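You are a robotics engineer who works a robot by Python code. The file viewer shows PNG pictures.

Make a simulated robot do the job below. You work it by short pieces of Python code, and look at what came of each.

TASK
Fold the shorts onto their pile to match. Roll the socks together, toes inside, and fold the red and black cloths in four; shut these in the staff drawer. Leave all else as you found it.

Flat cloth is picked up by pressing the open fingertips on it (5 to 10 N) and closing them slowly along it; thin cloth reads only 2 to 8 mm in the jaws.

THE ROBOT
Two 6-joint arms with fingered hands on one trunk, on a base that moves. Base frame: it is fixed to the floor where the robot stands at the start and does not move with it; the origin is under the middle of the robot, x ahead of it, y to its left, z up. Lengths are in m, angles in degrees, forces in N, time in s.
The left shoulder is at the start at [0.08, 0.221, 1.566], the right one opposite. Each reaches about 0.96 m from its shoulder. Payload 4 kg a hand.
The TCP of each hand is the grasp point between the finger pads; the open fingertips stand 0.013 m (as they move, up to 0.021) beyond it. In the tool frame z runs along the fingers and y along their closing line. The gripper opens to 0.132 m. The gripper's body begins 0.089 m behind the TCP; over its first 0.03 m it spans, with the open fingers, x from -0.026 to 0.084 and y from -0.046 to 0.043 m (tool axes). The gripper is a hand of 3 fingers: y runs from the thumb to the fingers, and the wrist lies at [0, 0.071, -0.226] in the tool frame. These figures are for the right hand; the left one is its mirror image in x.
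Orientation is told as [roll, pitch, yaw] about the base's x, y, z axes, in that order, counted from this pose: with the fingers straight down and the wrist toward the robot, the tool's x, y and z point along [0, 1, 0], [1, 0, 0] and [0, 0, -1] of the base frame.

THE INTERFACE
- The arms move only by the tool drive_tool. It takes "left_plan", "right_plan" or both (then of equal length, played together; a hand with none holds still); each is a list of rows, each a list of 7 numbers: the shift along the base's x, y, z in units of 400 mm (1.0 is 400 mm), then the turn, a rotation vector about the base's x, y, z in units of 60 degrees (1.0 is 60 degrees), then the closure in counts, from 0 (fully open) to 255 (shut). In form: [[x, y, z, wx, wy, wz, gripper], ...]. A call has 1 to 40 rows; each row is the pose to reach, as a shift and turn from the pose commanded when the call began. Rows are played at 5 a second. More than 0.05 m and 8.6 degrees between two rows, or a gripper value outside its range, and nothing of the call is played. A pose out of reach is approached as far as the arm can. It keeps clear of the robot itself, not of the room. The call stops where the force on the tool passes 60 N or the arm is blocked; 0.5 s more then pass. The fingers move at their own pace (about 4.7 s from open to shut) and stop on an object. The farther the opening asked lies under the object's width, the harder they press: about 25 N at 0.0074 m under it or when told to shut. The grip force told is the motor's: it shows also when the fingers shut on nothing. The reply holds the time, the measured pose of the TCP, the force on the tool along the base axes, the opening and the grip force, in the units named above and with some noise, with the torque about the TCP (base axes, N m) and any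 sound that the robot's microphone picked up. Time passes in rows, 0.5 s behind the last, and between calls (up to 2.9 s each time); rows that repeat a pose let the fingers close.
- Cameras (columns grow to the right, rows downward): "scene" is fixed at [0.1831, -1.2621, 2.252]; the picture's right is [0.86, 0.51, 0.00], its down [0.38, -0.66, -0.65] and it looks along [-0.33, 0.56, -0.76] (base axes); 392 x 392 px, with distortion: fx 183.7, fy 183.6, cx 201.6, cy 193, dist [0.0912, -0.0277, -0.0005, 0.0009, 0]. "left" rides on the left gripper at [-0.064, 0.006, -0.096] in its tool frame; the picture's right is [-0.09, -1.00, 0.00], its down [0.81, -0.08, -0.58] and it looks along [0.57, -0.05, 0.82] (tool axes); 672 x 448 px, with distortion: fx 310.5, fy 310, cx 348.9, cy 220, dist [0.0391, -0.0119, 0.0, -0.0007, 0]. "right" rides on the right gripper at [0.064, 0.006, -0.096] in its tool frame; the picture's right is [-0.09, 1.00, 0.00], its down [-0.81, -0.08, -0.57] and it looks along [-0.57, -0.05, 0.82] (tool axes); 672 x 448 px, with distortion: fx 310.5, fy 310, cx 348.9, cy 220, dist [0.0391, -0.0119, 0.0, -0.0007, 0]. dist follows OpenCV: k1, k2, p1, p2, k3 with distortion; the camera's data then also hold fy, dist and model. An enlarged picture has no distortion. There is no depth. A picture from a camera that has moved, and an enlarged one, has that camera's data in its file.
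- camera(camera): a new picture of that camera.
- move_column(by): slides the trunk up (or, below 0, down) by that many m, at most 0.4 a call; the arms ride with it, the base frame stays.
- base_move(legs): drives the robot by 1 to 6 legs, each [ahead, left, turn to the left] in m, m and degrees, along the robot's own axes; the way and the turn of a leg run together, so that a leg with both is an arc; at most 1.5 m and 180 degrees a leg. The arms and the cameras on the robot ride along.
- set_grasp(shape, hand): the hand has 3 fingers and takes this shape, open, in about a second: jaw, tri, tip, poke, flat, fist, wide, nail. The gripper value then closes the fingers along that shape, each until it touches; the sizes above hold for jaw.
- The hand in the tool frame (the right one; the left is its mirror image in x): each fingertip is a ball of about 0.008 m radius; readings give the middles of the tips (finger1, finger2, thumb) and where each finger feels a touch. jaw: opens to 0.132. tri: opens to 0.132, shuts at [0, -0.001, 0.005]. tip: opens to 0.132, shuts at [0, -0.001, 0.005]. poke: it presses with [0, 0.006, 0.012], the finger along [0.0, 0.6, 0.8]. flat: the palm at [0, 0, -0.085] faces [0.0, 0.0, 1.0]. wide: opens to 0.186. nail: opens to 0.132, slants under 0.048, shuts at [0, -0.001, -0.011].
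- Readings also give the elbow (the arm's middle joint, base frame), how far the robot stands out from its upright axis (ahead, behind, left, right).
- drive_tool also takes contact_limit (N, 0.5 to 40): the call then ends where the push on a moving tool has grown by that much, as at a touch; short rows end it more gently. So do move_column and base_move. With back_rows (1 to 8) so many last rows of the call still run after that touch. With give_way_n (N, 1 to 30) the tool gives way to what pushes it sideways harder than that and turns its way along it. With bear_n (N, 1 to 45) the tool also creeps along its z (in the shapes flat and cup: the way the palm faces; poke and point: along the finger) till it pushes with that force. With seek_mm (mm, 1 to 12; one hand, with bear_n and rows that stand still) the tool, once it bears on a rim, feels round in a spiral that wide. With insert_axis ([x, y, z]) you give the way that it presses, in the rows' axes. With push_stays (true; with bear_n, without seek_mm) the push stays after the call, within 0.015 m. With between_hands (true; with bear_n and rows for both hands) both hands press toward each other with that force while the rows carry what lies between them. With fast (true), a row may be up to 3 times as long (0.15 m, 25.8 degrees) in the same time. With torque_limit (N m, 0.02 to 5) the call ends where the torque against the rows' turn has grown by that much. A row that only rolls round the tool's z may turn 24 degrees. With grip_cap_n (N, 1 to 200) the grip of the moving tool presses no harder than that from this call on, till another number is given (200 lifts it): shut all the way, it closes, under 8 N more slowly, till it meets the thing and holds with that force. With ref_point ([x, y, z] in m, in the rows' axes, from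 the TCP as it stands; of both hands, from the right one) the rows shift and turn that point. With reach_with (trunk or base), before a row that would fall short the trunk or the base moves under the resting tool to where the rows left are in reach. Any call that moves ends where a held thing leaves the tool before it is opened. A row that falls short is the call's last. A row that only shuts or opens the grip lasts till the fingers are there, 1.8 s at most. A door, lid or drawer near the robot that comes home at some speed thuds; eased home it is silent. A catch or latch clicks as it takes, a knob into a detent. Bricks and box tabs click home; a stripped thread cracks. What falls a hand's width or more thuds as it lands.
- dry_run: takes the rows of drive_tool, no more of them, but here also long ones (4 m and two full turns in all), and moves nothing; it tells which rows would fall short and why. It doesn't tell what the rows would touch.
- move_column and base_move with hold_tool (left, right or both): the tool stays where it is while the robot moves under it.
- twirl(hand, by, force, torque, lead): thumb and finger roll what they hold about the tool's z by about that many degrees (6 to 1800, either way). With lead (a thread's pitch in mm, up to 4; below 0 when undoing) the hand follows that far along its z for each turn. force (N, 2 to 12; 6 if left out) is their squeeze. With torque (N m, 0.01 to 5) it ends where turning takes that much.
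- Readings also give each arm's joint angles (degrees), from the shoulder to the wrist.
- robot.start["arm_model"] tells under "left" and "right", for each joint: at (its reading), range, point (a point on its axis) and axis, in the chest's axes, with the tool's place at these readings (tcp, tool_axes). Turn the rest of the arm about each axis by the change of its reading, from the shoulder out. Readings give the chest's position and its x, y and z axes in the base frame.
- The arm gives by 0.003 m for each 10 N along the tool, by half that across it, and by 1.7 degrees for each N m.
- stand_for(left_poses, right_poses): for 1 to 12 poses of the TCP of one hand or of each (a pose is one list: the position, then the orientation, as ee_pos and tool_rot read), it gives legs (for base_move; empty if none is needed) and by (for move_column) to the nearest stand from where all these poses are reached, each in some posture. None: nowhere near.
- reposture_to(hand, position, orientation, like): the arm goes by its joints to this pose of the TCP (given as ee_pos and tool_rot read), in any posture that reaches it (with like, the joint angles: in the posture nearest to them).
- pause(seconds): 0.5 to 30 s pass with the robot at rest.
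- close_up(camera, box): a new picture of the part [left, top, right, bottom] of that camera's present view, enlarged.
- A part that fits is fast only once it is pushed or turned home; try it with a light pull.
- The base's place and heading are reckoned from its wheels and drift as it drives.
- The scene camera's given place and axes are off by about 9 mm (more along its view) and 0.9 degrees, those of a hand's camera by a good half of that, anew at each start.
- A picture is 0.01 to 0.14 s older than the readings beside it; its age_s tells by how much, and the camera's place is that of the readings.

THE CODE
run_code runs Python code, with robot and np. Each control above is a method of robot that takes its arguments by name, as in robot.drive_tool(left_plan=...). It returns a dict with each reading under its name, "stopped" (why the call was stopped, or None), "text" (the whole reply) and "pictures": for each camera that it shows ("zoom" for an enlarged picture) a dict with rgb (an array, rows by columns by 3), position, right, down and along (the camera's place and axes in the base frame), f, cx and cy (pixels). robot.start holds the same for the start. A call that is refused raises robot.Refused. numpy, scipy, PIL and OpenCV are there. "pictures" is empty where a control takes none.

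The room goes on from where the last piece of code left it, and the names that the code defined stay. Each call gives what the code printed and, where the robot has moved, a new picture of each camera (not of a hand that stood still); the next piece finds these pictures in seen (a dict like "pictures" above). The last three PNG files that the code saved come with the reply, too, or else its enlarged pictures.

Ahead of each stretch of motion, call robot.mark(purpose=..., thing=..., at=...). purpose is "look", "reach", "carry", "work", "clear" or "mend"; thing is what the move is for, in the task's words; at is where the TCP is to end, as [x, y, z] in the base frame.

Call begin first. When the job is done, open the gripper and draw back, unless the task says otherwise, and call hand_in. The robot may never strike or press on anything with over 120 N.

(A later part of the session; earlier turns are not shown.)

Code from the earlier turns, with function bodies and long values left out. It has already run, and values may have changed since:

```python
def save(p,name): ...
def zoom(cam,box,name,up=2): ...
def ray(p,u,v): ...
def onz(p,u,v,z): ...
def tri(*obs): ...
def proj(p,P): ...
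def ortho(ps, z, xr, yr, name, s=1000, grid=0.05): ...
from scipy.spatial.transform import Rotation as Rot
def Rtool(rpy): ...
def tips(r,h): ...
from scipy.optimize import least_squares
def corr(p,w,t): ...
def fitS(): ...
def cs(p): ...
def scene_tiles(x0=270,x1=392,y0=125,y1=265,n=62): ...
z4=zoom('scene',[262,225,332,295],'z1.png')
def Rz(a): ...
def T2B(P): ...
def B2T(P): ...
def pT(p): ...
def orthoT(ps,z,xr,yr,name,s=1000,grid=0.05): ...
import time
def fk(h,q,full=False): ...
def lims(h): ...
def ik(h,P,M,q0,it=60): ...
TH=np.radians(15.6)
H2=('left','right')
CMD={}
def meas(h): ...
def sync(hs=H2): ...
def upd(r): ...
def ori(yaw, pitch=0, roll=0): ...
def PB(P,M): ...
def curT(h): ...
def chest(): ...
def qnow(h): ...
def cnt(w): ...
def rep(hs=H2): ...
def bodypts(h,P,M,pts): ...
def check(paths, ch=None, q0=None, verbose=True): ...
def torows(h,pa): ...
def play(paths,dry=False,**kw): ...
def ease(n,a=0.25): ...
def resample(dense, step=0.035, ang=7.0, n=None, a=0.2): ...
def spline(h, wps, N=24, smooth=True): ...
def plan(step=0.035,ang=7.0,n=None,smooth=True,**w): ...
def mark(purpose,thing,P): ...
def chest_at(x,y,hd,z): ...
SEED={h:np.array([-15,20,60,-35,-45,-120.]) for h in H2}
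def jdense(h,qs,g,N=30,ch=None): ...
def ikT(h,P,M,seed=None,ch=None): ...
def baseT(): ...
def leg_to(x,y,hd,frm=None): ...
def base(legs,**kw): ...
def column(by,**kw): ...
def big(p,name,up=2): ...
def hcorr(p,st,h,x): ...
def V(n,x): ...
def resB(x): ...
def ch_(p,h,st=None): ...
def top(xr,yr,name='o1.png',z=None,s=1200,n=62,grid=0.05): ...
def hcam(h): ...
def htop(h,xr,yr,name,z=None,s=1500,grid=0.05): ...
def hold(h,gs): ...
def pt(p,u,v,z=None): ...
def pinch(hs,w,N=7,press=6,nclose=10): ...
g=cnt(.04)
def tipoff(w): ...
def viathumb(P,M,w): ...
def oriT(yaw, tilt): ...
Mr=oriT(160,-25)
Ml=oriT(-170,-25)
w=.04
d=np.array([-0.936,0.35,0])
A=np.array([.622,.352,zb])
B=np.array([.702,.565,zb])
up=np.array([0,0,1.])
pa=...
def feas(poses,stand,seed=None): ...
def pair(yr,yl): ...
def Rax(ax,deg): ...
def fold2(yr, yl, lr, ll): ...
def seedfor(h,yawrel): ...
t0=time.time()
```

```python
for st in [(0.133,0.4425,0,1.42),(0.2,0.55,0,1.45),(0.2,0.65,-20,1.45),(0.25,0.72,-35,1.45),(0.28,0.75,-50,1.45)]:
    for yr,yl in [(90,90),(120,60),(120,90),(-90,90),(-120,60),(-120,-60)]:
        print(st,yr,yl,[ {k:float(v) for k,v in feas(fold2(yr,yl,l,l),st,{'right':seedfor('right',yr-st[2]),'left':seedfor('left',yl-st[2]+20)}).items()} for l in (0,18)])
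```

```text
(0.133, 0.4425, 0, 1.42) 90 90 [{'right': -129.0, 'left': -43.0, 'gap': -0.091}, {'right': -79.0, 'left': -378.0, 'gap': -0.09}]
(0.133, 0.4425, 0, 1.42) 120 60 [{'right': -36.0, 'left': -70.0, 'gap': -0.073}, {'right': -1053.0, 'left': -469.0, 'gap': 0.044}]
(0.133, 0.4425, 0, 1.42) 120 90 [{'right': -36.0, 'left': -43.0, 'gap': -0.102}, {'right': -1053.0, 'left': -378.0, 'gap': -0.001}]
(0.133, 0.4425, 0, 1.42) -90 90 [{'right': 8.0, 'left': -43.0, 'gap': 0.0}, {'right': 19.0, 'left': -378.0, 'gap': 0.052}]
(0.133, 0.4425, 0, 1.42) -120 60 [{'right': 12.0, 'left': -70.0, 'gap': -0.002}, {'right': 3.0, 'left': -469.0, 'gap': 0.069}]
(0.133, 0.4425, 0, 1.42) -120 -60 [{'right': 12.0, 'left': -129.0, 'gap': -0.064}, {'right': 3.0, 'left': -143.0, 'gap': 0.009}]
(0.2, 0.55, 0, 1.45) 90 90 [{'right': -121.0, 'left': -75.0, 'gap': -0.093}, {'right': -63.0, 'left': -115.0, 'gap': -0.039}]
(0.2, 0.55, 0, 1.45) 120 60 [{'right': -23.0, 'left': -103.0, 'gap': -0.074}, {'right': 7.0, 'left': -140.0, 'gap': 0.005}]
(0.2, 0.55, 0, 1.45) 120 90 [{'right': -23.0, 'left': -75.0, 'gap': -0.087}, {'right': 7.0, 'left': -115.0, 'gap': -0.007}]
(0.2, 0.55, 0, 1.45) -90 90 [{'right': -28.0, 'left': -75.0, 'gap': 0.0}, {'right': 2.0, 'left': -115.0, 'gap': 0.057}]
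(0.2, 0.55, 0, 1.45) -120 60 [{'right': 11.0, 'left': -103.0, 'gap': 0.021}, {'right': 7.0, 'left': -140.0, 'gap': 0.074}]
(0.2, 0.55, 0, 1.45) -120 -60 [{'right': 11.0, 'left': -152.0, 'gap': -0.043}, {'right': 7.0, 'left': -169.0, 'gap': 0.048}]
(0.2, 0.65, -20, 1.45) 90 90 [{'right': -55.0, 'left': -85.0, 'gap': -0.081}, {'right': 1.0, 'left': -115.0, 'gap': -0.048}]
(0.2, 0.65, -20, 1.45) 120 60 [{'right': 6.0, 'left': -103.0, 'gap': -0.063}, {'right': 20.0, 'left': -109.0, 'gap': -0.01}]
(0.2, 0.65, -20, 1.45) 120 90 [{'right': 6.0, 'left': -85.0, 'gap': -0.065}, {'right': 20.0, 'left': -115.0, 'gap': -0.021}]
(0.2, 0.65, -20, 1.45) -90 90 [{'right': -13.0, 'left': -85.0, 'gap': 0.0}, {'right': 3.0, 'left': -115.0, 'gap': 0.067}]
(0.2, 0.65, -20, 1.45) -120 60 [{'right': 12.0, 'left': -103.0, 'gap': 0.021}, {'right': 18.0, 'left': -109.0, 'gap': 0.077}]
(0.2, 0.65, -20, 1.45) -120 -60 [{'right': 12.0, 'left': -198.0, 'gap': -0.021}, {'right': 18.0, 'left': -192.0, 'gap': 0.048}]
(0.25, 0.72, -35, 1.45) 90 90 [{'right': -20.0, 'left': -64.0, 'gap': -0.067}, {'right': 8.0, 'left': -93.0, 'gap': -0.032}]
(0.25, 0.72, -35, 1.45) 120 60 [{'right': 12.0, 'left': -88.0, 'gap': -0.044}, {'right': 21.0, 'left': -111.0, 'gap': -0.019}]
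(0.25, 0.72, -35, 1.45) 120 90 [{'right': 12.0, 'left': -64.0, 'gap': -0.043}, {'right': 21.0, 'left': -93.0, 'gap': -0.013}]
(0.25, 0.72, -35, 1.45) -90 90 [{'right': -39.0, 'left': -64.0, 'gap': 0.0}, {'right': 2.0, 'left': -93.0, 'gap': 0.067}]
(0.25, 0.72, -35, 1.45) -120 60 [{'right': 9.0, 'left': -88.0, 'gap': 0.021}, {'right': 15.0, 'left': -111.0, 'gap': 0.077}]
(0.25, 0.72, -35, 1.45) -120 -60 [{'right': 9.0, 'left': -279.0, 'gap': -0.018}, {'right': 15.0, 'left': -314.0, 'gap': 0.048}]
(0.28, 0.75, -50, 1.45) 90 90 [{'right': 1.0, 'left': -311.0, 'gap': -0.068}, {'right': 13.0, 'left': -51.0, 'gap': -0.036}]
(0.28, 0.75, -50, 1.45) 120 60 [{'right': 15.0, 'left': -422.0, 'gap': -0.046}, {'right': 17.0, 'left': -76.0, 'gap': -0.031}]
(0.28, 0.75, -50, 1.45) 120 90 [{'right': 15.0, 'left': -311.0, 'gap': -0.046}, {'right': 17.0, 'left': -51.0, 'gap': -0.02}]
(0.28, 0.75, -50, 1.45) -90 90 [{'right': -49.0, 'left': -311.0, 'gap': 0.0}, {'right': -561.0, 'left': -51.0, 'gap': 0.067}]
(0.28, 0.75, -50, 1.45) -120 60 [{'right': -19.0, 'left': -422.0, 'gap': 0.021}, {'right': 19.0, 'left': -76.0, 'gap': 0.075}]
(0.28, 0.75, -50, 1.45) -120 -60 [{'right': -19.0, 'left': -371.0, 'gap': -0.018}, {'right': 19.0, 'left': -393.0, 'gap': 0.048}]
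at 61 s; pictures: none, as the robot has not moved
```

```python
def fold2(yr,yl,lr,ll,te=-20):
    def M(y,l,t): return Rax([1,0,0],-t)@Rax([0,1,0],l)@Rtool([0,0,y])
    R=[([.635,.675,.82],M(yr,-lr,0)),([.62,.47,1.03],M(yr,-lr,0)),([.60,.27,.84],M(yr,-lr,te)),([.60,.20,.83],M(yr,-lr,0))]
    L=[([.76,.675,.82],M(yl,ll,0)),([.75,.47,1.03],M(yl,ll,0)),([.73,.27,.84],M(yl,ll,te)),([.73,.20,.83],M(yl,ll,0))]
    return {'right':R,'left':L}
for st in [(0.133,0.4425,1,1.37),(0.133,0.4425,1,1.30),(0.2,0.40,0,1.37),(0.2,0.45,-15,1.35),(0.24,0.45,-15,1.37),(0.24,0.40,0,1.37)]:
    for yr,yl in [(-90,90),(-110,70),(-110,90),(-110,-110),(-90,-90)]:
        print(st,yr,yl,[ {k:float(v) for k,v in feas(fold2(yr,yl,a,b),st,{'right':seedfor('right',yr-st[2]),'left':seedfor('left',yl-st[2]+20)}).items()} for a,b in ((0,0),(15,0),(12,12))])
```

```text
(0.133, 0.4425, 1, 1.37) -90 90 [{'right': 3.0, 'left': -6.0, 'gap': -0.004}, {'right': 11.0, 'left': -6.0, 'gap': 0.002}, {'right': 9.0, 'left': -41.0, 'gap': 0.002}]
(0.133, 0.4425, 1, 1.37) -110 70 [{'right': 10.0, 'left': -27.0, 'gap': -0.0}, {'right': 21.0, 'left': -27.0, 'gap': -0.007}, {'right': 18.0, 'left': -58.0, 'gap': 0.014}]
(0.133, 0.4425, 1, 1.37) -110 90 [{'right': 10.0, 'left': -6.0, 'gap': 0.004}, {'right': 21.0, 'left': -6.0, 'gap': -0.004}, {'right': 18.0, 'left': -41.0, 'gap': -0.001}]
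(0.133, 0.4425, 1, 1.37) -110 -110 [{'right': 10.0, 'left': -78.0, 'gap': -0.09}, {'right': 21.0, 'left': -78.0, 'gap': -0.088}, {'right': 18.0, 'left': -95.0, 'gap': -0.084}]
(0.133, 0.4425, 1, 1.37) -90 -90 [{'right': 3.0, 'left': -88.0, 'gap': -0.092}, {'right': 11.0, 'left': -88.0, 'gap': -0.088}, {'right': 9.0, 'left': -109.0, 'gap': -0.079}]
(0.133, 0.4425, 1, 1.3) -90 90 [{'right': -23.0, 'left': 0.0, 'gap': -0.004}, {'right': 1.0, 'left': 0.0, 'gap': -0.01}, {'right': 0.0, 'left': -18.0, 'gap': -0.012}]
(0.133, 0.4425, 1, 1.3) -110 70 [{'right': 1.0, 'left': -45.0, 'gap': -0.014}, {'right': 9.0, 'left': -45.0, 'gap': -0.019}, {'right': 7.0, 'left': -55.0, 'gap': -0.013}]
(0.133, 0.4425, 1, 1.3) -110 90 [{'right': 1.0, 'left': 0.0, 'gap': -0.008}, {'right': 9.0, 'left': 0.0, 'gap': -0.011}, {'right': 7.0, 'left': -18.0, 'gap': -0.016}]
(0.133, 0.4425, 1, 1.3) -110 -110 [{'right': 1.0, 'left': -55.0, 'gap': -0.076}, {'right': 9.0, 'left': -55.0, 'gap': -0.074}, {'right': 7.0, 'left': -66.0, 'gap': -0.079}]
(0.133, 0.4425, 1, 1.3) -90 -90 [{'right': -23.0, 'left': -97.0, 'gap': -0.075}, {'right': 1.0, 'left': -97.0, 'gap': -0.077}, {'right': 0.0, 'left': -113.0, 'gap': -0.073}]
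(0.2, 0.4, 0, 1.37) -90 90 [{'right': 5.0, 'left': -5.0, 'gap': -0.013}, {'right': 13.0, 'left': -5.0, 'gap': -0.022}, {'right': 11.0, 'left': -28.0, 'gap': -0.027}]
(0.2, 0.4, 0, 1.37) -110 70 [{'right': 11.0, 'left': -58.0, 'gap': -0.025}, {'right': 9.0, 'left': -58.0, 'gap': -0.033}, {'right': 10.0, 'left': -74.0, 'gap': -0.035}]
(0.2, 0.4, 0, 1.37) -110 90 [{'right': 11.0, 'left': -5.0, 'gap': -0.021}, {'right': 9.0, 'left': -5.0, 'gap': -0.026}, {'right': 10.0, 'left': -28.0, 'gap': -0.029}]
(0.2, 0.4, 0, 1.37) -110 -110 [{'right': 11.0, 'left': -45.0, 'gap': -0.083}, {'right': 9.0, 'left': -45.0, 'gap': -0.085}, {'right': 10.0, 'left': -75.0, 'gap': -0.082}]
(0.2, 0.4, 0, 1.37) -90 -90 [{'right': 5.0, 'left': -103.0, 'gap': -0.086}, {'right': 13.0, 'left': -103.0, 'gap': -0.083}, {'right': 11.0, 'left': -127.0, 'gap': -0.082}]
(0.2, 0.45, -15, 1.35) -90 90 [{'right': 1.0, 'left': -21.0, 'gap': -0.016}, {'right': 9.0, 'left': -21.0, 'gap': -0.025}, {'right': 7.0, 'left': -42.0, 'gap': -0.033}]
(0.2, 0.45, -15, 1.35) -110 70 [{'right': 8.0, 'left': -71.0, 'gap': -0.028}, {'right': 18.0, 'left': -71.0, 'gap': -0.039}, {'right': 15.0, 'left': -84.0, 'gap': -0.033}]
(0.2, 0.45, -15, 1.35) -110 90 [{'right': 8.0, 'left': -21.0, 'gap': -0.023}, {'right': 18.0, 'left': -21.0, 'gap': -0.03}, {'right': 15.0, 'left': -42.0, 'gap': -0.037}]
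(0.2, 0.45, -15, 1.35) -110 -110 [{'right': 8.0, 'left': -84.0, 'gap': -0.08}, {'right': 18.0, 'left': -84.0, 'gap': -0.068}, {'right': 15.0, 'left': -117.0, 'gap': -0.06}]
(0.2, 0.45, -15, 1.35) -90 -90 [{'right': 1.0, 'left': -613.0, 'gap': -0.073}, {'right': 9.0, 'left': -613.0, 'gap': -0.069}, {'right': 7.0, 'left': -169.0, 'gap': -0.068}]
(0.24, 0.45, -15, 1.37) -90 90 [{'right': 3.0, 'left': -17.0, 'gap': -0.019}, {'right': 11.0, 'left': -17.0, 'gap': -0.028}, {'right': 9.0, 'left': -40.0, 'gap': -0.037}]
(0.24, 0.45, -15, 1.37) -110 70 [{'right': 9.0, 'left': -67.0, 'gap': -0.03}, {'right': 15.0, 'left': -67.0, 'gap': -0.042}, {'right': 16.0, 'left': -83.0, 'gap': -0.038}]
(0.24, 0.45, -15, 1.37) -110 90 [{'right': 9.0, 'left': -17.0, 'gap': -0.026}, {'right': 15.0, 'left': -17.0, 'gap': -0.033}, {'right': 16.0, 'left': -40.0, 'gap': -0.041}]
(0.24, 0.45, -15, 1.37) -110 -110 [{'right': 9.0, 'left': -93.0, 'gap': -0.082}, {'right': 15.0, 'left': -93.0, 'gap': -0.072}, {'right': 16.0, 'left': -128.0, 'gap': -0.06}]
(0.24, 0.45, -15, 1.37) -90 -90 [{'right': 3.0, 'left': -154.0, 'gap': -0.076}, {'right': 11.0, 'left': -154.0, 'gap': -0.068}, {'right': 9.0, 'left': -182.0, 'gap': -0.068}]
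(0.24, 0.4, 0, 1.37) -90 90 [{'right': 5.0, 'left': -16.0, 'gap': -0.019}, {'right': 12.0, 'left': -16.0, 'gap': -0.028}, {'right': 10.0, 'left': -39.0, 'gap': -0.037}]
(0.24, 0.4, 0, 1.37) -110 70 [{'right': 9.0, 'left': -68.0, 'gap': -0.031}, {'right': 5.0, 'left': -68.0, 'gap': -0.043}, {'right': 6.0, 'left': -84.0, 'gap': -0.044}]
(0.24, 0.4, 0, 1.37) -110 90 [{'right': 9.0, 'left': -16.0, 'gap': -0.027}, {'right': 5.0, 'left': -16.0, 'gap': -0.034}, {'right': 6.0, 'left': -39.0, 'gap': -0.04}]
(0.24, 0.4, 0, 1.37) -110 -110 [{'right': 9.0, 'left': -63.0, 'gap': -0.081}, {'right': 5.0, 'left': -63.0, 'gap': -0.08}, {'right': 6.0, 'left': -96.0, 'gap': -0.072}]
(0.24, 0.4, 0, 1.37) -90 -90 [{'right': 5.0, 'left': -122.0, 'gap': -0.082}, {'right': 12.0, 'left': -122.0, 'gap': -0.076}, {'right': 10.0, 'left': -149.0, 'gap': -0.071}]
at 61 s; pictures: none, as the robot has not moved
```

```python
from scipy.optimize import minimize
def bodypts(h,P,M,pts):
    sg=1 if h=='right' else -1
    loc=[([0,0,0.005],.012),([0,.05,-.043],.02),([0,-.05,-.043],.015),([0,0,-.115],.043),([sg*.066,.006,-.098],.018),([0,.03,-.175],.04)]
    L=[(P+M@np.array(a),r) for a,r in loc]
    L+=[(pts[4],.06),(pts[2],.065)]+[(pts[3]+(pts[4]-pts[3])*s,r) for s,r in ((0,.05),(.2,.038),(.4,.036),(.6,.036),(.8,.045))]
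    return L
def gapof(a,b):
    A=np.array([p for p,r in a]);B=np.array([p for p,r in b])
    return (np.linalg.norm(A[:,None]-B[None],axis=2)-np.array([r for p,r in a])[:,None]-np.array([r for p,r in b])[None]).min()
def optori(targets,ch,q0,tol,gapmin=0.025,marg=8):
    # targets {h:(P_T,M_T)}; tol {h:[deg about x,y,z of table]} ; optimise in joint space
    c,C=ch;hs=list(targets);CT=Rz(-TH)@C;cT=B2T(c)
    def f(x,info=False):
        r=[];bp=[];o={}
        for i,h in enumerate(hs):
            q=x[6*i:6*i+6];p,m,pts,_=fk(h,q,True);P=cT+CT@p;M=CT@m;L=lims(h)
            e=np.degrees(Rot.from_matrix(M@targets[h][1].T).as_rotvec())
            r+=list((P-targets[h][0])/0.0003)+list(e/np.array(tol[h]))
            mg=np.minimum(q-L[:,0],L[:,1]-q);mg[2]=min(L[2,1]-q[2],q[2]-15)
            r+=list(np.maximum(0,marg-mg)/1.0)+list((q-q0[h])/300)
            b=bodypts(h,P,M,pts@CT.T+cT);bp.append(b)
            r.append(max(0,max(p[0]+rr for p,rr in b)-1.14)/0.003)
            o[h]=(M,q.copy(),e.round(),round(mg.min()))
        if len(hs)==2: gp=gapof(*bp);r.append(max(0,gapmin-gp)/0.004);o['gap']=round(gp,3)
        return o if info else np.array(r)
    s=least_squares(f,np.concatenate([q0[h] for h in hs]),x_scale=10,max_nfev=60)
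    return f(s.x,True)
def optpath(T,ch,q0,tols,**k):
    res=[];q=dict(q0)
    for i in range(len(tols)):
        o=optori({h:(np.array(T[h][i][0],float),T[h][i][1]) for h in T},ch,q,{h:tols[i] for h in T},**k)
        q={h:o[h][1] for h in T};res.append(o)
        print(i,*[(h[0],o[h][2].tolist(),o[h][3],o[h][1].round().tolist()) for h in T],o.get('gap'))
    return res
for st in [(0.133,0.4425,1,1.37),(0.2,0.50,-15,1.40)]:
    print(st)
    res=optpath(fold2(-100,95,0,0),chest_at(*st),{'right':seedfor('right',-100),'left':seedfor('left',100)},[[1,6,10],[15,15,15],[10,15,15],[8,10,20]])
```

```text
(0.133, 0.4425, 1, 1.37)
0 ('r', [0.0, -9.0, 27.0], 44, [-42.0, 28.0, 65.0, 34.0, -71.0, 107.0]) ('l', [-0.0, 1.0, -14.0], 12, [7.0, 32.0, 59.0, 39.0, -103.0, 78.0]) 0.018
1 ('r', [1.0, -4.0, -1.0], 10, [-24.0, 19.0, 119.0, 32.0, -105.0, 142.0]) ('l', [-2.0, 4.0, 0.0], 8, [-13.0, 38.0, 86.0, 43.0, -107.0, 128.0]) 0.025
2 ('r', [1.0, -4.0, -4.0], 18, [16.0, -3.0, 104.0, 62.0, -97.0, 99.0]) ('l', [-3.0, 1.0, 2.0], 8, [-38.0, 55.0, 23.0, 18.0, -63.0, 127.0]) 0.025
3 ('r', [1.0, -4.0, -9.0], 18, [16.0, -2.0, 108.0, 42.0, -97.0, 101.0]) ('l', [-3.0, 1.0, 4.0], 8, [-38.0, 53.0, 23.0, 39.0, -50.0, 118.0]) 0.025
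(0.2, 0.5, -15, 1.4)
0 ('r', [1.0, -10.0, 34.0], 40, [-54.0, 24.0, 68.0, 37.0, -75.0, 96.0]) ('l', [-0.0, -0.0, -15.0], 8, [22.0, 9.0, 88.0, 40.0, -107.0, 82.0]) 0.019
1 ('r', [2.0, -4.0, -2.0], 12, [-34.0, 13.0, 121.0, 35.0, -103.0, 137.0]) ('l', [-3.0, 3.0, 1.0], 8, [-3.0, 19.0, 111.0, 42.0, -107.0, 137.0]) 0.025
2 ('r', [0.0, -3.0, -3.0], 13, [6.0, -0.0, 97.0, 61.0, -102.0, 92.0]) ('l', [-1.0, 4.0, 2.0], 31, [-31.0, 37.0, 52.0, 15.0, -74.0, 141.0]) 0.025
3 ('r', [1.0, -3.0, -6.0], 15, [6.0, -0.0, 101.0, 42.0, -100.0, 91.0]) ('l', [-1.0, 4.0, 0.0], 36, [-31.0, 35.0, 51.0, 32.0, -59.0, 132.0]) 0.025
at 61 s; pictures: none, as the robot has not moved
```

```python
def fold2(yr,yl,te=-20):
    def M(y,t): return Rax([1,0,0],-t)@Rtool([0,0,y])
    R=[([.62,.675,.82],M(yr,0)),([.605,.47,1.03],M(yr,0)),([.585,.27,.84],M(yr,te)),([.585,.20,.83],M(yr,20)),([.52,.435,.83],M(70,0))]
    L=[([.77,.675,.82],M(yl,0)),([.755,.47,1.03],M(yl,0)),([.735,.27,.84],M(yl,te)),([.735,.20,.83],M(yl,20)),([.74,.425,.83],M(60,0))]
    return {'right':R,'left':L}
for st in [(0.22,0.62,-35,1.38),(0.27,0.68,-45,1.40),(0.30,0.70,-55,1.40)]:
    print(st)
    res=optpath(fold2(100,80),chest_at(*st),{'right':seedfor('right',120),'left':seedfor('left',130)},[[1,6,10],[15,15,15],[10,15,15],[8,10,20],[1,5,8]],gapmin=0.02)
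```

```text
(0.22, 0.62, -35, 1.38)
0 ('r', [8.0, -0.0, 12.0], 15, [-71.0, 25.0, 70.0, -32.0, -100.0, -80.0]) ('l', [-5.0, 2.0, 1.0], 9, [36.0, -0.0, 102.0, 46.0, -106.0, 93.0]) -0.023
1 ('r', [-4.0, -18.0, 14.0], 8, [-58.0, 11.0, 123.0, -51.0, -107.0, -114.0]) ('l', [-5.0, -3.0, 3.0], 8, [5.0, 14.0, 122.0, 41.0, -107.0, 135.0]) 0.06
2 ('r', [-0.0, 0.0, -0.0], 22, [-17.0, 9.0, 97.0, -16.0, -93.0, -120.0]) ('l', [-0.0, -0.0, -0.0], 36, [-21.0, 37.0, 54.0, 17.0, -79.0, 136.0]) 0.048
3 ('r', [0.0, 0.0, 0.0], 34, [-28.0, 6.0, 92.0, -58.0, -81.0, -108.0]) ('l', [0.0, 0.0, 0.0], 50, [-16.0, 25.0, 65.0, 51.0, -54.0, 112.0]) 0.04
4 ('r', [0.0, -8.0, 18.0], 8, [-53.0, -4.0, 109.0, -41.0, -107.0, -79.0]) ('l', [0.0, 0.0, 0.0], 20, [-1.0, 12.0, 90.0, 40.0, -95.0, 103.0]) 0.056
(0.27, 0.68, -45, 1.4)
0 ('r', [0.0, -55.0, 13.0], 17, [-90.0, -3.0, 84.0, -75.0, -76.0, -30.0]) ('l', [0.0, -11.0, 20.0], 28, [34.0, -22.0, 119.0, 35.0, -75.0, 104.0]) 0.014
1 ('r', [-4.0, -12.0, 9.0], 8, [-57.0, 9.0, 123.0, -48.0, -107.0, -119.0]) ('l', [-1.0, -1.0, 1.0], 8, [5.0, 10.0, 125.0, 36.0, -107.0, 140.0]) 0.075
2 ('r', [-0.0, 0.0, -0.0], 28, [-18.0, 12.0, 90.0, -14.0, -87.0, -127.0]) ('l', [-0.0, -0.0, -0.0], 30, [-18.0, 35.0, 55.0, 15.0, -76.0, 142.0]) 0.054
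3 ('r', [0.0, 0.0, 0.0], 44, [-28.0, 6.0, 87.0, -56.0, -71.0, -111.0]) ('l', [0.0, -0.0, 0.0], 52, [-14.0, 21.0, 67.0, 48.0, -46.0, 117.0]) 0.05
4 ('r', [0.0, -4.0, 8.0], 8, [-51.0, -4.0, 106.0, -40.0, -107.0, -82.0]) ('l', [0.0, 0.0, 0.0], 26, [0.0, 6.0, 95.0, 38.0, -89.0, 108.0]) 0.068
(0.3, 0.7, -55, 1.4)
0 ('r', [0.0, -42.0, 37.0], 21, [-86.0, -9.0, 96.0, -64.0, -51.0, -67.0]) ('l', [0.0, -8.0, 16.0], 25, [48.0, -27.0, 122.0, 37.0, -80.0, 98.0]) 0.015
1 ('r', [-4.0, -9.0, 7.0], 8, [-61.0, 11.0, 121.0, -46.0, -107.0, -122.0]) ('l', [-2.0, -1.0, 1.0], 8, [13.0, 4.0, 133.0, 35.0, -107.0, 142.0]) 0.078
2 ('r', [-0.0, 0.0, -0.0], 30, [-23.0, 16.0, 85.0, -13.0, -85.0, -131.0]) ('l', [-0.0, -0.0, -0.0], 25, [-11.0, 28.0, 67.0, 14.0, -79.0, 147.0]) 0.054
3 ('r', [0.0, 0.0, 0.0], 48, [-33.0, 9.0, 84.0, -55.0, -67.0, -113.0]) ('l', [0.0, -0.0, 0.0], 49, [-7.0, 15.0, 76.0, 44.0, -46.0, 123.0]) 0.053
4 ('r', [0.0, -2.0, 4.0], 8, [-54.0, -2.0, 103.0, -40.0, -107.0, -85.0]) ('l', [0.0, -0.0, 0.0], 27, [7.0, -1.0, 102.0, 38.0, -88.0, 111.0]) 0.073
at 61 s; pictures: none, as the robot has not moved
```

```python
T={'right':[([.53,.435,.83],ori(-100))],'left':[([.74,.425,.83],ori(75))]}
r0=optpath(T,chest_at(0.133,0.4425,1,1.37),{'right':seedfor('right',-100),'left':seedfor('left',100)},[[1,5,8]])
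T={'right':[([1.09,-.22,1.10],ori(-15,25)),([.97,-.22,.97],ori(-15,15)),([.865,-.22,.86],ori(-15,0))],'left':[([1.09,-.01,1.10],ori(160,25)),([.97,-.01,.97],ori(160,15)),([.865,-.01,.86],ori(160,0))]}
for st in [(0.33,0.0,0,1.37),(0.33,0.0,0,1.45),(0.38,0.0,0,1.50),(0.33,0.0,15,1.45)]:
    print(st)
    res=optpath(T,chest_at(*st),{'right':seedfor('right',-30),'left':seedfor('left',150)},[[10,15,10],[8,10,10],[3,2,8]])
```

```text
0 ('r', [0.0, 0.0, 0.0], 33, [-24.0, -6.0, 113.0, 32.0, -82.0, 128.0]) ('l', [-0.0, -0.0, 0.0], 24, [-18.0, 33.0, 60.0, 40.0, -91.0, 94.0]) 0.068
(0.33, 0.0, 0, 1.37)
0 ('r', [1.0, -37.0, -3.0], 8, [2.0, 32.0, 98.0, 12.0, -107.0, 16.0]) ('l', [3.0, -3.0, -10.0], 8, [-20.0, 37.0, 89.0, 3.0, -60.0, 164.0]) 0.095
1 ('r', [1.0, -37.0, -7.0], 8, [2.0, 12.0, 110.0, 12.0, -107.0, 21.0]) ('l', [1.0, -2.0, -15.0], 8, [-22.0, 19.0, 100.0, 8.0, -64.0, 164.0]) 0.096
2 ('r', [5.0, -4.0, -71.0], 6, [10.0, 12.0, 97.0, 44.0, -109.0, 89.0]) ('l', [-1.0, -0.0, -20.0], 8, [-24.0, 11.0, 98.0, 11.0, -70.0, 164.0]) 0.107
(0.33, 0.0, 0, 1.45)
0 ('r', [0.0, -27.0, -2.0], 8, [2.0, 32.0, 88.0, 11.0, -107.0, 15.0]) ('l', [1.0, -3.0, -10.0], 8, [-19.0, 32.0, 84.0, 5.0, -50.0, 164.0]) 0.095
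1 ('r', [0.0, -27.0, -5.0], 8, [2.0, 14.0, 97.0, 11.0, -107.0, 18.0]) ('l', [-1.0, -2.0, -14.0], 8, [-21.0, 16.0, 91.0, 9.0, -52.0, 164.0]) 0.096
2 ('r', [1.0, -4.0, -54.0], 6, [8.0, 14.0, 81.0, 37.0, -109.0, 68.0]) ('l', [-1.0, -0.0, -18.0], 8, [-24.0, 9.0, 87.0, 11.0, -57.0, 164.0]) 0.116
(0.38, 0.0, 0, 1.5)
0 ('r', [0.0, -24.0, -2.0], 8, [2.0, 24.0, 94.0, 11.0, -107.0, 15.0]) ('l', [0.0, -3.0, -11.0], 8, [-20.0, 23.0, 91.0, 6.0, -47.0, 164.0]) 0.097
1 ('r', [-0.0, -22.0, -4.0], 8, [2.0, 8.0, 97.0, 11.0, -107.0, 17.0]) ('l', [-2.0, -1.0, -15.0], 8, [-23.0, 8.0, 94.0, 10.0, -46.0, 164.0]) 0.098
2 ('r', [0.0, -4.0, -45.0], 6, [7.0, 8.0, 80.0, 32.0, -109.0, 57.0]) ('l', [-1.0, -0.0, -19.0], 8, [-27.0, 3.0, 86.0, 12.0, -50.0, 164.0]) 0.121
(0.33, 0.0, 15, 1.45)
0 ('r', [-0.0, -32.0, -2.0], 8, [20.0, 22.0, 103.0, 11.0, -107.0, 13.0]) ('l', [0.0, -2.0, -9.0], 8, [-33.0, 43.0, 65.0, 6.0, -43.0, 164.0]) 0.096
1 ('r', [-1.0, -30.0, -5.0], 8, [20.0, 5.0, 108.0, 10.0, -107.0, 14.0]) ('l', [-1.0, -1.0, -12.0], 8, [-35.0, 26.0, 77.0, 9.0, -48.0, 164.0]) 0.094
2 ('r', [1.0, -5.0, -62.0], 6, [28.0, 5.0, 93.0, 37.0, -109.0, 72.0]) ('l', [-1.0, -0.0, -16.0], 8, [-38.0, 19.0, 73.0, 11.0, -53.0, 164.0]) 0.113
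at 61 s; pictures: none, as the robot has not moved
```

```python
for st in [(0.22,0.86,-45,1.40),(0.25,0.84,-55,1.40),(0.24,0.80,-45,1.42)]:
    print(st)
    res=optpath(fold2(105,75),chest_at(*st),{'right':seedfor('right',120),'left':seedfor('left',130)},[[1,6,10],[15,15,15],[10,15,15],[8,10,20],[1,5,8]],gapmin=0.02)
```

```text
(0.22, 0.86, -45, 1.4)
0 ('r', [0.0, -4.0, 5.0], 29, [-56.0, 14.0, 82.0, -40.0, -86.0, -98.0]) ('l', [-0.0, 1.0, 1.0], 28, [14.0, 6.0, 92.0, 39.0, -87.0, 109.0]) 0.019
1 ('r', [-0.0, -0.0, -0.0], 12, [-32.0, 24.0, 104.0, -36.0, -103.0, -134.0]) ('l', [-0.0, -0.0, -0.0], 20, [-6.0, 33.0, 89.0, 32.0, -95.0, 136.0]) 0.062
2 ('r', [-0.0, -0.0, -0.0], 29, [-4.0, 37.0, 52.0, -8.0, -69.0, -143.0]) ('l', [-35.0, -24.0, -4.0], 8, [-23.0, 48.0, 23.0, 34.0, -20.0, 105.0]) 0.039
3 ('r', [29.0, -8.0, 0.0], 31, [-0.0, 36.0, 49.0, -12.0, -54.0, -141.0]) ('l', [-23.0, 42.0, 69.0], -2, [-23.0, 49.0, 13.0, 66.0, 19.0, 164.0]) 0.074
4 ('r', [0.0, 0.0, 0.0], 17, [-26.0, 11.0, 88.0, -40.0, -98.0, -95.0]) ('l', [0.0, 0.0, 0.0], 35, [-9.0, 35.0, 50.0, 38.0, -72.0, 106.0]) 0.083
(0.25, 0.84, -55, 1.4)
0 ('r', [1.0, -5.0, 16.0], 37, [-65.0, 12.0, 85.0, -37.0, -78.0, -107.0]) ('l', [-0.0, -2.0, 3.0], 29, [27.0, -6.0, 106.0, 37.0, -86.0, 107.0]) 0.017
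1 ('r', [-0.0, -0.0, -0.0], 12, [-42.0, 25.0, 103.0, -36.0, -103.0, -134.0]) ('l', [-0.0, -0.0, -0.0], 14, [4.0, 23.0, 106.0, 32.0, -101.0, 140.0]) 0.064
2 ('r', [-0.0, -0.0, -0.0], 30, [-14.0, 38.0, 50.0, -8.0, -68.0, -142.0]) ('l', [-13.0, -11.0, 0.0], 8, [-13.0, 52.0, 23.0, 16.0, -46.0, 134.0]) 0.033
3 ('r', [0.0, 0.0, 0.0], 41, [-21.0, 28.0, 56.0, -53.0, -49.0, -118.0]) ('l', [-3.0, -3.0, 11.0], 8, [-12.0, 46.0, 23.0, 66.0, -21.0, 95.0]) 0.028
4 ('r', [0.0, 0.0, 0.0], 18, [-36.0, 12.0, 87.0, -40.0, -97.0, -95.0]) ('l', [-0.0, 0.0, -0.0], 36, [1.0, 21.0, 74.0, 37.0, -79.0, 112.0]) 0.083
(0.24, 0.8, -45, 1.42)
0 ('r', [1.0, -11.0, 20.0], 41, [-64.0, 6.0, 87.0, -41.0, -74.0, -98.0]) ('l', [-0.0, 4.0, -1.0], 23, [21.0, 1.0, 95.0, 41.0, -92.0, 103.0]) 0.018
1 ('r', [-0.0, -0.0, -0.0], 9, [-39.0, 19.0, 109.0, -39.0, -106.0, -130.0]) ('l', [-0.0, -0.0, -0.0], 17, [-3.0, 23.0, 101.0, 33.0, -98.0, 136.0]) 0.061
2 ('r', [-0.0, 0.0, -0.0], 32, [-7.0, 26.0, 66.0, -9.0, -73.0, -140.0]) ('l', [-17.0, -14.0, -1.0], 8, [-22.0, 49.0, 23.0, 17.0, -39.0, 129.0]) 0.026
3 ('r', [1.0, -7.0, 4.0], 54, [-13.0, 15.0, 73.0, -49.0, -46.0, -118.0]) ('l', [-11.0, -25.0, 4.0], 1, [-23.0, 44.0, 16.0, 119.0, -17.0, 20.0]) 0.019
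4 ('r', [0.0, -11.0, 9.0], 29, [-31.0, -3.0, 101.0, -36.0, -86.0, -91.0]) ('l', [-0.0, -26.0, 49.0], 7, [-23.0, 16.0, 74.0, 157.0, 52.0, -3.0]) 0.018
at 61 s; pictures: none, as the robot has not moved
```

```python
STD=(0.27,0.83,-55,1.37)
resF=optpath(fold2(108,75),chest_at(*STD),{'right':seedfor('right',120),'left':seedfor('left',130)},[[1,6,10],[15,15,15],[10,15,15],[8,10,20],[1,5,8]],gapmin=0.02)
ch=chest_at(*STD)
pre=optpath({'right':[([.60,.69,.95],ori(120))],'left':[([.79,.69,.95],ori(78))]},ch,{h:resF[0][h][1] for h in H2},[[5,5,8]],gapmin=0.04)
qr,ql=pre[0]['right'][1],pre[0]['left'][1]
# lift first, then turn
qr1=ikT('right',[.43,.40,.92],oriT(155,-12),qnow('right'));ql1=ikT('left',[.53,.65,.92],oriT(-160,-12),qnow('left'))
pa=resample({'right':jdense('right',[qr1,(qr1+qr)/2,qr],cnt(.05)),'left':jdense('left',[ql1,(ql1+ql)/2,ql],cnt(.05))},ang=8.0)
check(pa)
for h in H2: print(B2T(np.array([p[0] for p in pa[h]]))[::4].round(3))
```

```text
0 ('r', [0.0, -4.0, 10.0], 29, [-67.0, 11.0, 91.0, -38.0, -86.0, -108.0]) ('l', [-0.0, -0.0, 3.0], 23, [28.0, -8.0, 113.0, 38.0, -92.0, 110.0]) 0.018
1 ('r', [-0.0, -0.0, 0.0], 8, [-42.0, 24.0, 110.0, -35.0, -107.0, -140.0]) ('l', [-0.0, -0.0, -0.0], 10, [3.0, 23.0, 112.0, 32.0, -105.0, 144.0]) 0.064
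2 ('r', [-0.0, -0.0, -0.0], 25, [-13.0, 32.0, 64.0, -6.0, -76.0, -147.0]) ('l', [-6.0, -5.0, 0.0], 8, [-14.0, 55.0, 23.0, 16.0, -57.0, 138.0]) 0.05
3 ('r', [0.0, 0.0, 0.0], 42, [-20.0, 23.0, 70.0, -46.0, -52.0, -130.0]) ('l', [0.0, -0.0, 0.0], 22, [-10.0, 42.0, 37.0, 54.0, -39.0, 107.0]) 0.064
4 ('r', [0.0, 0.0, 0.0], 13, [-36.0, 9.0, 96.0, -41.0, -102.0, -99.0]) ('l', [0.0, 0.0, -0.0], 32, [-0.0, 18.0, 83.0, 36.0, -83.0, 117.0]) 0.088
0 ('r', [-0.0, -0.0, -0.0], 9, [-69.0, 16.0, 107.0, -40.0, -106.0, -123.0]) ('l', [-2.0, -2.0, 5.0], 8, [32.0, -1.0, 129.0, 41.0, -107.0, 125.0]) 0.052
right n 50 maxerr 0.0001 bad [] margin [ 38.  55.  12. 124.   4.  48.] maxdq 4 wall 0.524 low 0.848 qend [ -69.   16.  107.  -40. -106. -123.]
left n 50 maxerr 0.0001 bad [] margin [ 75.  60.  17. 123.   8.   7.] maxdq 7 wall 0.703 low 0.846 qend [  32.   -1.  129.   41. -107.  125.]
 arm gap 0.052
[[0.513 0.628 0.842]
 [0.531 0.647 0.905]
 [0.546 0.626 0.924]
 [0.58  0.605 0.942]
 [0.62  0.606 0.967]
 [0.656 0.63  0.991]
 [0.68  0.673 1.007]
 [0.686 0.725 1.009]
 [0.673 0.773 0.999]
 [0.643 0.807 0.98 ]
 [0.603 0.818 0.961]
 [0.566 0.809 0.95 ]
 [0.546 0.796 0.95 ]]
[[0.424 0.424 0.844]
 [0.433 0.404 0.909]
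 [0.437 0.414 0.919]
 [0.444 0.435 0.919]
 [0.449 0.456 0.919]
 [0.453 0.478 0.92 ]
 [0.456 0.501 0.922]
 [0.457 0.525 0.925]
 [0.456 0.549 0.929]
 [0.453 0.573 0.934]
 [0.448 0.598 0.939]
 [0.442 0.621 0.946]
 [0.438 0.635 0.95 ]]
at 61 s; pictures: none, as the robot has not moved
```

```python
mark('reach','shorts',[.60,.69,.95])
r=play(pa)
if not r['stopped']:
    base([leg_to(*STD[:3])]);rep()
pr=htop('right',(0.45,0.9),(0.35,0.85),'o1.png',z=.81,s=1700)
pl=htop('left',(0.45,0.9),(0.35,0.85),'o2.png',z=.81,s=1700)
_=top((0.40,0.9),(0.15,0.8),'o3.png',z=0.81,s=1500,n=50)
```

```text
base T [  0.2677   0.8303 -53.7   ] None
t 76.0 stopped: None base [0.0346, 0.8717, -38.1] chest z 1.3706
  left T [0.7917 0.6988 0.9507] rot [-2.1, 1.1, 99.6] F [0.3, 0.5, -0.5] open 0.0473 gf 0.2 q [  31.7   -1.9  129.9   40.9 -107.4  125.2]
  right T [0.6022 0.6946 0.9504] rot [0.0, -0.2, 136.7] F [0.6, -0.4, 0.0] open 0.0476 gf 0.1 q [ -69.7   15.6  108.   -40.2 -106.5 -122.9]
at 76 s; pictures: scene, right, left, o1.png, o2.png, o3.png
```

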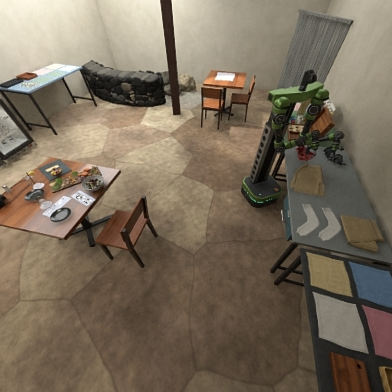

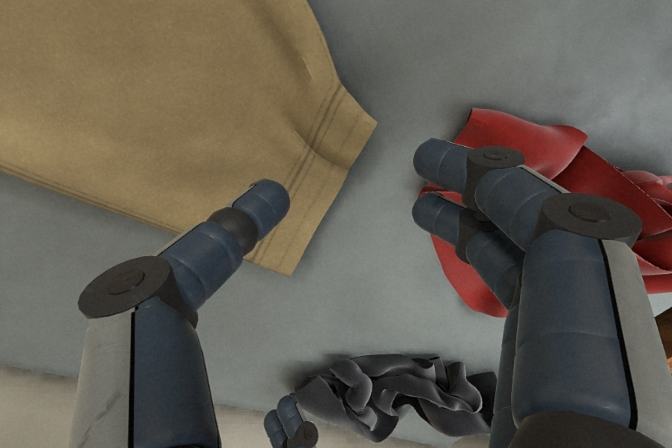

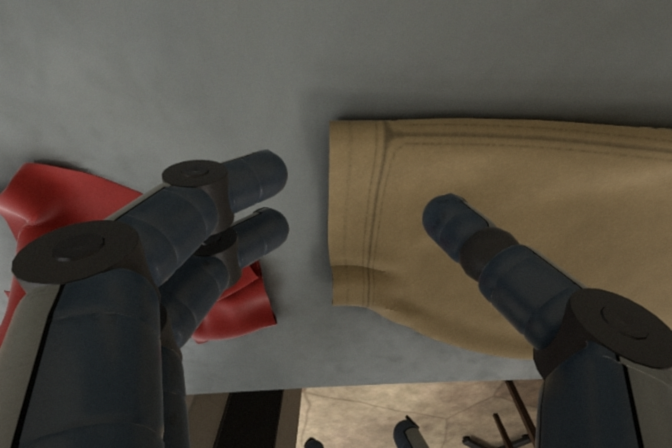

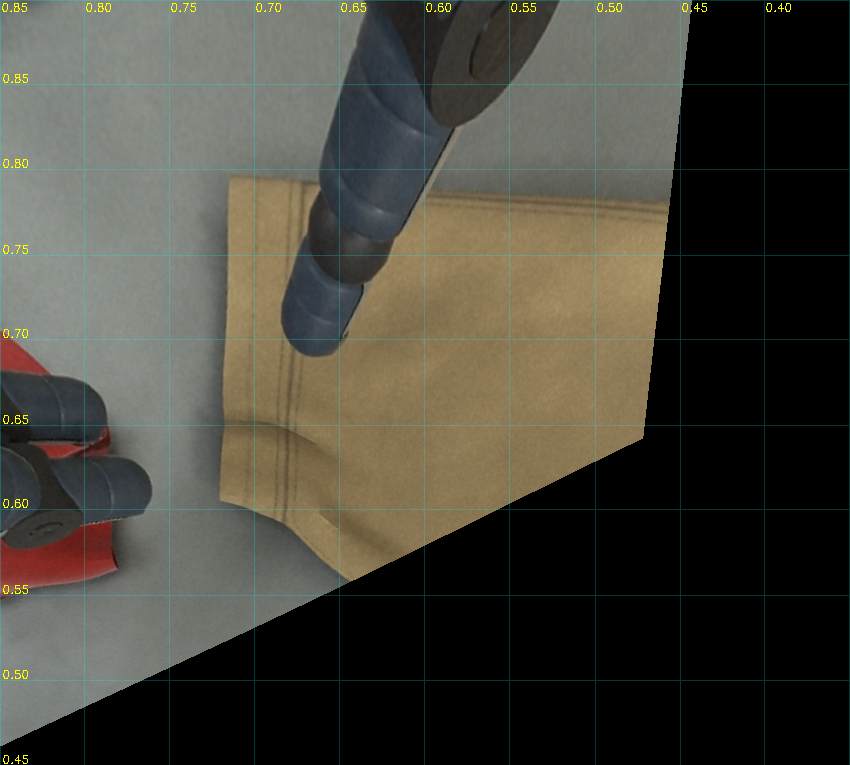

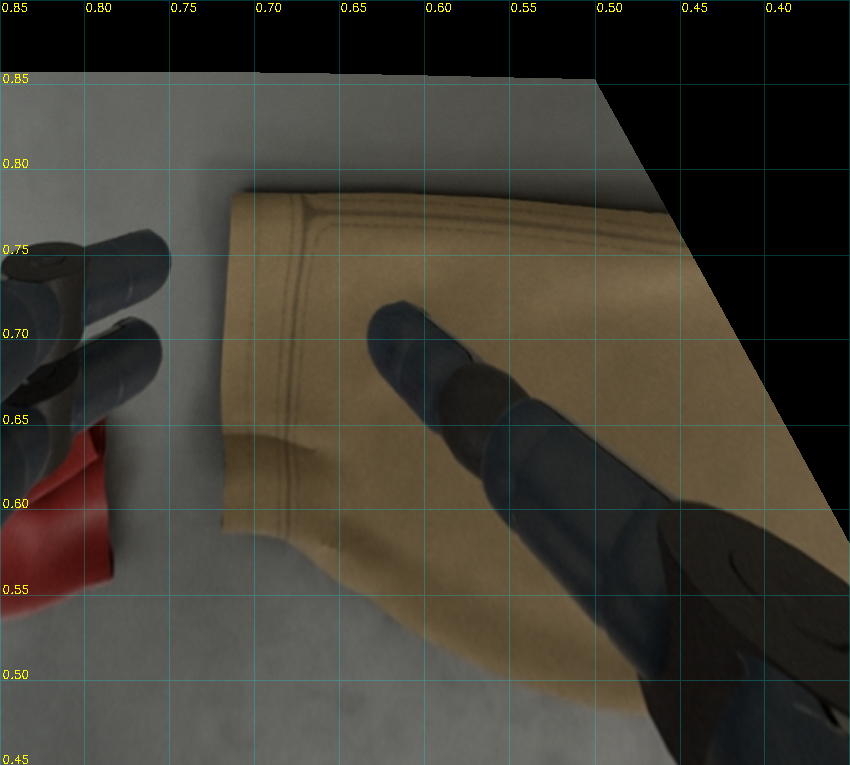

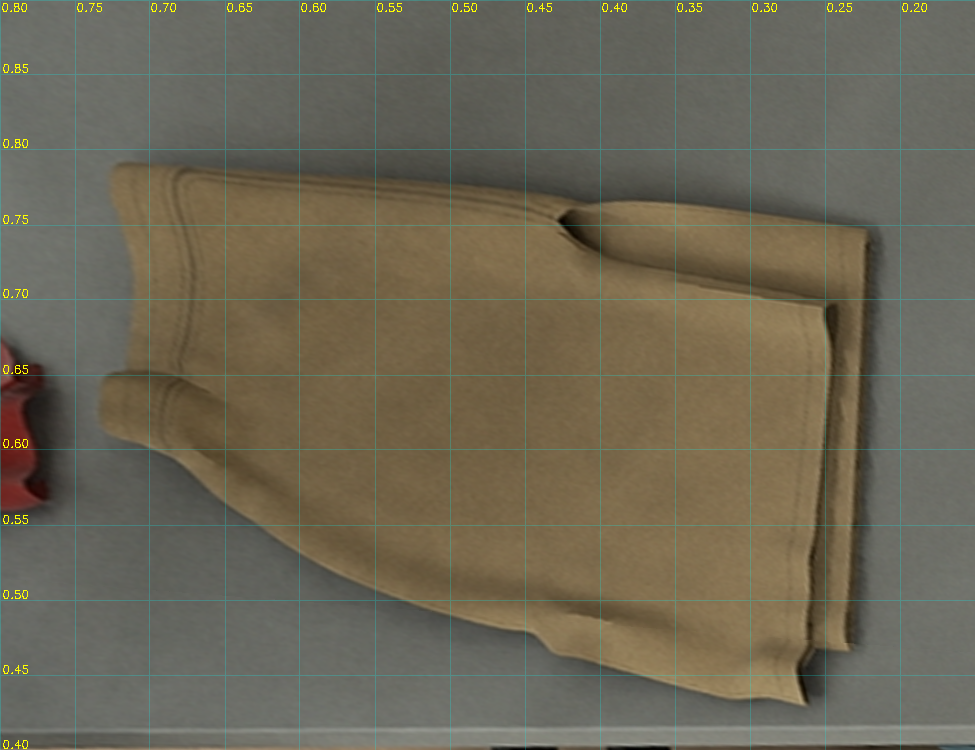

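```python
def Mt(y,t): return Rax([1,0,0],-t)@Rtool([0,0,y])
def xl(y): return .765-.095*(.664-y)
way=[(.664,.826,0),(.64,.82,0),(.612,.92,0),(.55,.995,0),(.45,1.02,-5),(.36,.975,-12),(.29,.905,-18),(.25,.852,-18)]
T={'right':[([xl(y)-.132,y+.009,z],Mt(110,t)) for y,z,t in way],'left':[([xl(y),y,z],Mt(78,t)) for y,z,t in way]}
resF=optpath(T,chest(),{h:qnow(h) for h in H2},[[1,8,10],[1,8,10]]+[[10,10,10]]*6,gapmin=0.012)
g=cnt(.05)
pa=plan(**{h:[(T[h][0][0],resF[0][h][0],g)] for h in H2},step=0.025)
check(pa);play(pa,dry=True)
```

```text
0 ('r', [0.0, -5.0, 5.0], 27, [-66.0, 12.0, 90.0, -40.0, -88.0, -104.0]) ('l', [-0.0, 3.0, -1.0], 21, [25.0, -6.0, 111.0, 40.0, -94.0, 114.0]) 0.011
1 ('r', [0.0, -2.0, 2.0], 25, [-64.0, 13.0, 88.0, -39.0, -90.0, -105.0]) ('l', [-0.0, 2.0, -1.0], 25, [21.0, -5.0, 110.0, 38.0, -90.0, 116.0]) 0.012
2 ('r', [-0.0, -0.0, -0.0], 13, [-60.0, 17.0, 100.0, -40.0, -102.0, -118.0]) ('l', [-0.0, -0.0, -0.0], 15, [16.0, 1.0, 121.0, 36.0, -100.0, 129.0]) 0.029
3 ('r', [-0.0, -1.0, 0.0], 8, [-53.0, 21.0, 108.0, -39.0, -107.0, -131.0]) ('l', [-0.0, -0.0, -0.0], 9, [9.0, 12.0, 121.0, 34.0, -106.0, 141.0]) 0.047
4 ('r', [-0.0, 0.0, -0.0], 8, [-38.0, 25.0, 108.0, -28.0, -107.0, -140.0]) ('l', [-0.0, -0.0, -0.0], 10, [-2.0, 26.0, 106.0, 26.0, -105.0, 147.0]) 0.046
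5 ('r', [-0.0, 0.0, -0.0], 16, [-24.0, 26.0, 97.0, -16.0, -99.0, -144.0]) ('l', [-0.0, -0.0, -0.0], 20, [-10.0, 36.0, 80.0, 19.0, -95.0, 148.0]) 0.046
6 ('r', [-0.0, -0.0, -0.0], 25, [-16.0, 30.0, 79.0, -7.0, -87.0, -147.0]) ('l', [-0.0, -0.0, 0.0], 26, [-14.0, 51.0, 41.0, 16.0, -76.0, 145.0]) 0.046
7 ('r', [-0.0, -0.0, -0.0], 23, [-12.0, 32.0, 66.0, -6.0, -75.0, -149.0]) ('l', [-8.0, -3.0, 0.0], 8, [-16.0, 56.0, 23.0, 18.0, -54.0, 140.0]) 0.04
left n 7 maxerr 0.0000 bad [] margin [ 76.  60.  19. 124.   9.  48.] maxdq 3 wall 0.871 low 0.848 qend [ 25.  -6. 111.  40. -94. 114.]
right n 7 maxerr 0.0000 bad [] margin [ 38.  78.  41. 124.  11.  51.] maxdq 3 wall 0.666 low 0.847 qend [ -66.   12.   90.  -40.  -88. -104.]
 arm gap 0.011
every row is in reach
left fingertips at the last pose, as now bent (base frame): [[0.569, 0.879, 0.819], [0.545, 0.877, 0.82], [0.56, 0.813, 0.822]]
right fingertips at the last pose, as now bent (base frame): [[0.4, 0.836, 0.818], [0.418, 0.852, 0.82], [0.451, 0.794, 0.823]]
at 76 s; pictures: scene
```

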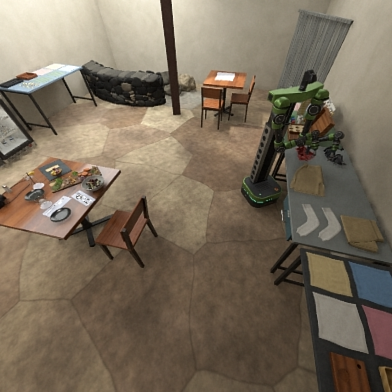

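```python
def pinch2(shifts,w,N=8,press=5,nclose=13):
    g=cnt(w);pa={}
    for h,sft in shifts.items():
        P,M=CMD[h];d=T2B(sft)
        pa[h]=[(P,M,g)]*press+[(P+d*f,M,g+(255-g)*f) for f in np.linspace(0,1,nclose+1)[1:]]+[(P+d,M,255)]*2
    r=play(pa,bear_n=N);rep(list(shifts));print([r[h+'_fingertips'] for h in shifts]);return r
mark('reach','shorts',T['right'][0][0])
r=play(pa);rep()
mark('work','shorts',T['right'][1][0])
r=pinch2({'left':[-.002,-.022,0],'right':[.002,-.022,0]},.05,N=9)
_=zoom('left',[230,90,500,270],'z1.png',up=1);_=zoom('right',[220,90,490,270],'z2.png',up=1)
```

```text
t 78.0 stopped: None base [0.0346, 0.8718, -38.1] chest z 1.3706
  left T [0.7657 0.6652 0.8255] rot [3.3, 0.8, 92.7] F [0.0, 1.0, 0.9] open 0.0475 gf 0.1 q [ 25.4  -5.9 111.8  40.  -94.5 114. ]
  right T [0.6333 0.6739 0.8253] rot [-4.4, 1.5, 130.3] F [-0.4, -0.2, 1.0] open 0.0478 gf 0.0 q [ -66.7   11.9   90.6  -39.6  -88.5 -104.1]
t 82.2 stopped: None base [0.0346, 0.8718, -38.1] chest z 1.3707
  left T [0.7627 0.6438 0.8162] rot [3.2, 0.9, 92.7] F [-2.3, 4.0, 10.3] open 0.0125 gf 25.7 q [ 22.1  -4.7 108.8  39.2 -91.1 115.4]
  right T [0.6378 0.6546 0.8164] rot [-4.8, 1.5, 130.4] F [0.6, 3.6, 10.4] open 0.0132 gf 25.7 q [ -64.    11.8   89.3  -38.8  -85.3 -105.1]
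[[[-0.0124, 0.0092, 0.0029], [0.0117, 0.0093, 0.0017], [0.0002, -0.0063, 0.0]], [[0.0118, 0.0095, 0.0021], [-0.0114, 0.0102, 0.0027], [-0.0008, -0.0073, -0.0006]]]
at 82 s; pictures: scene, right, left, z1.png, z2.png
```

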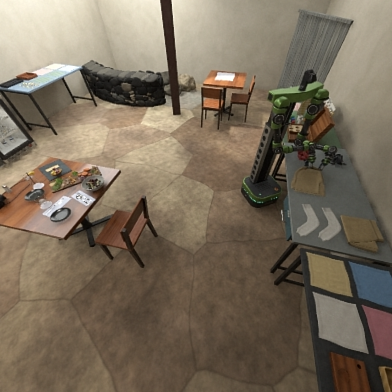

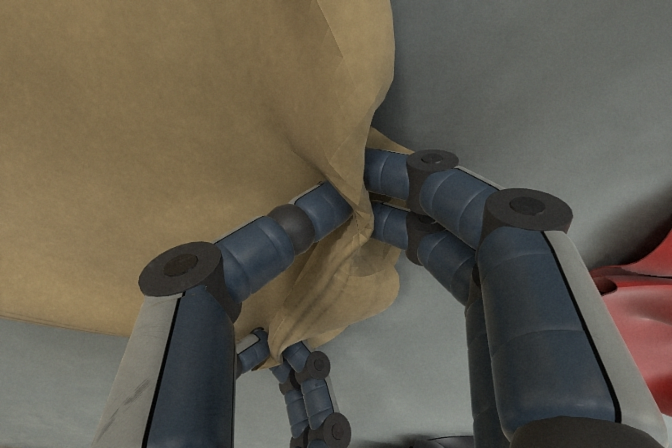

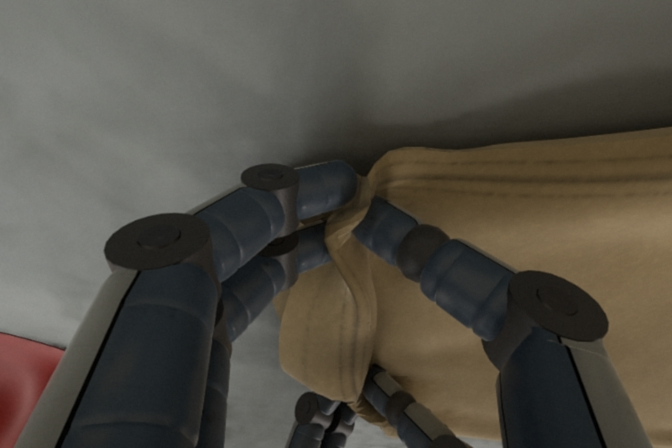

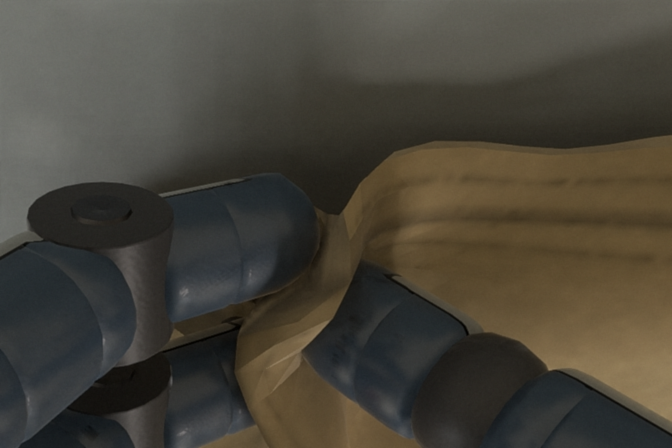

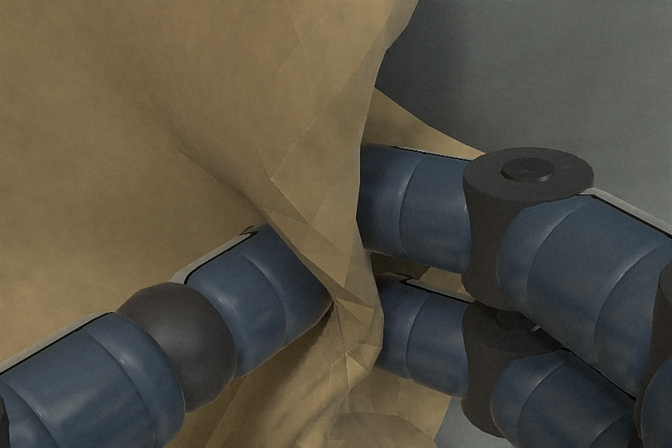

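```python
mark('work','shorts',T['right'][3][0])
pa=plan(**{h:[(T[h][i][0],resF[i][h][0],255) for i in (2,3)] for h in H2},step=0.022)
check(pa);r=play(pa);rep()
zs2=zoom('scene',[285,150,340,205],'z3.png',up=2)
```

```text
left n 12 maxerr 0.0001 bad [] margin [ 85.  62.  25. 125.   9.  31.] maxdq 3 wall 0.851 low 0.847 qend [   8.   12.  121.   34. -106.  141.]
right n 12 maxerr 0.0001 bad [] margin [ 43.  78.  39. 124.   8.  41.] maxdq 3 wall 0.671 low 0.847 qend [ -52.   21.  108.  -39. -107. -131.]
 arm gap 0.017
t 85.2 stopped: None base [0.0346, 0.8718, -38.1] chest z 1.3706
  left T [0.7516 0.5495 0.9909] rot [0.4, 0.1, 93.5] F [-9.6, -1.6, -0.8] open 0.0094 gf 24.9 q [   8.3   11.3  122.1   34.1 -105.6  141.2]
  right T [0.6237 0.5564 0.9906] rot [-0.2, 0.5, 126.0] F [8.5, 1.9, -0.8] open 0.011 gf 25.0 q [ -52.7   20.3  108.4  -39.1 -106.7 -130.5]
at 85 s; pictures: scene, right, left, z3.png
```

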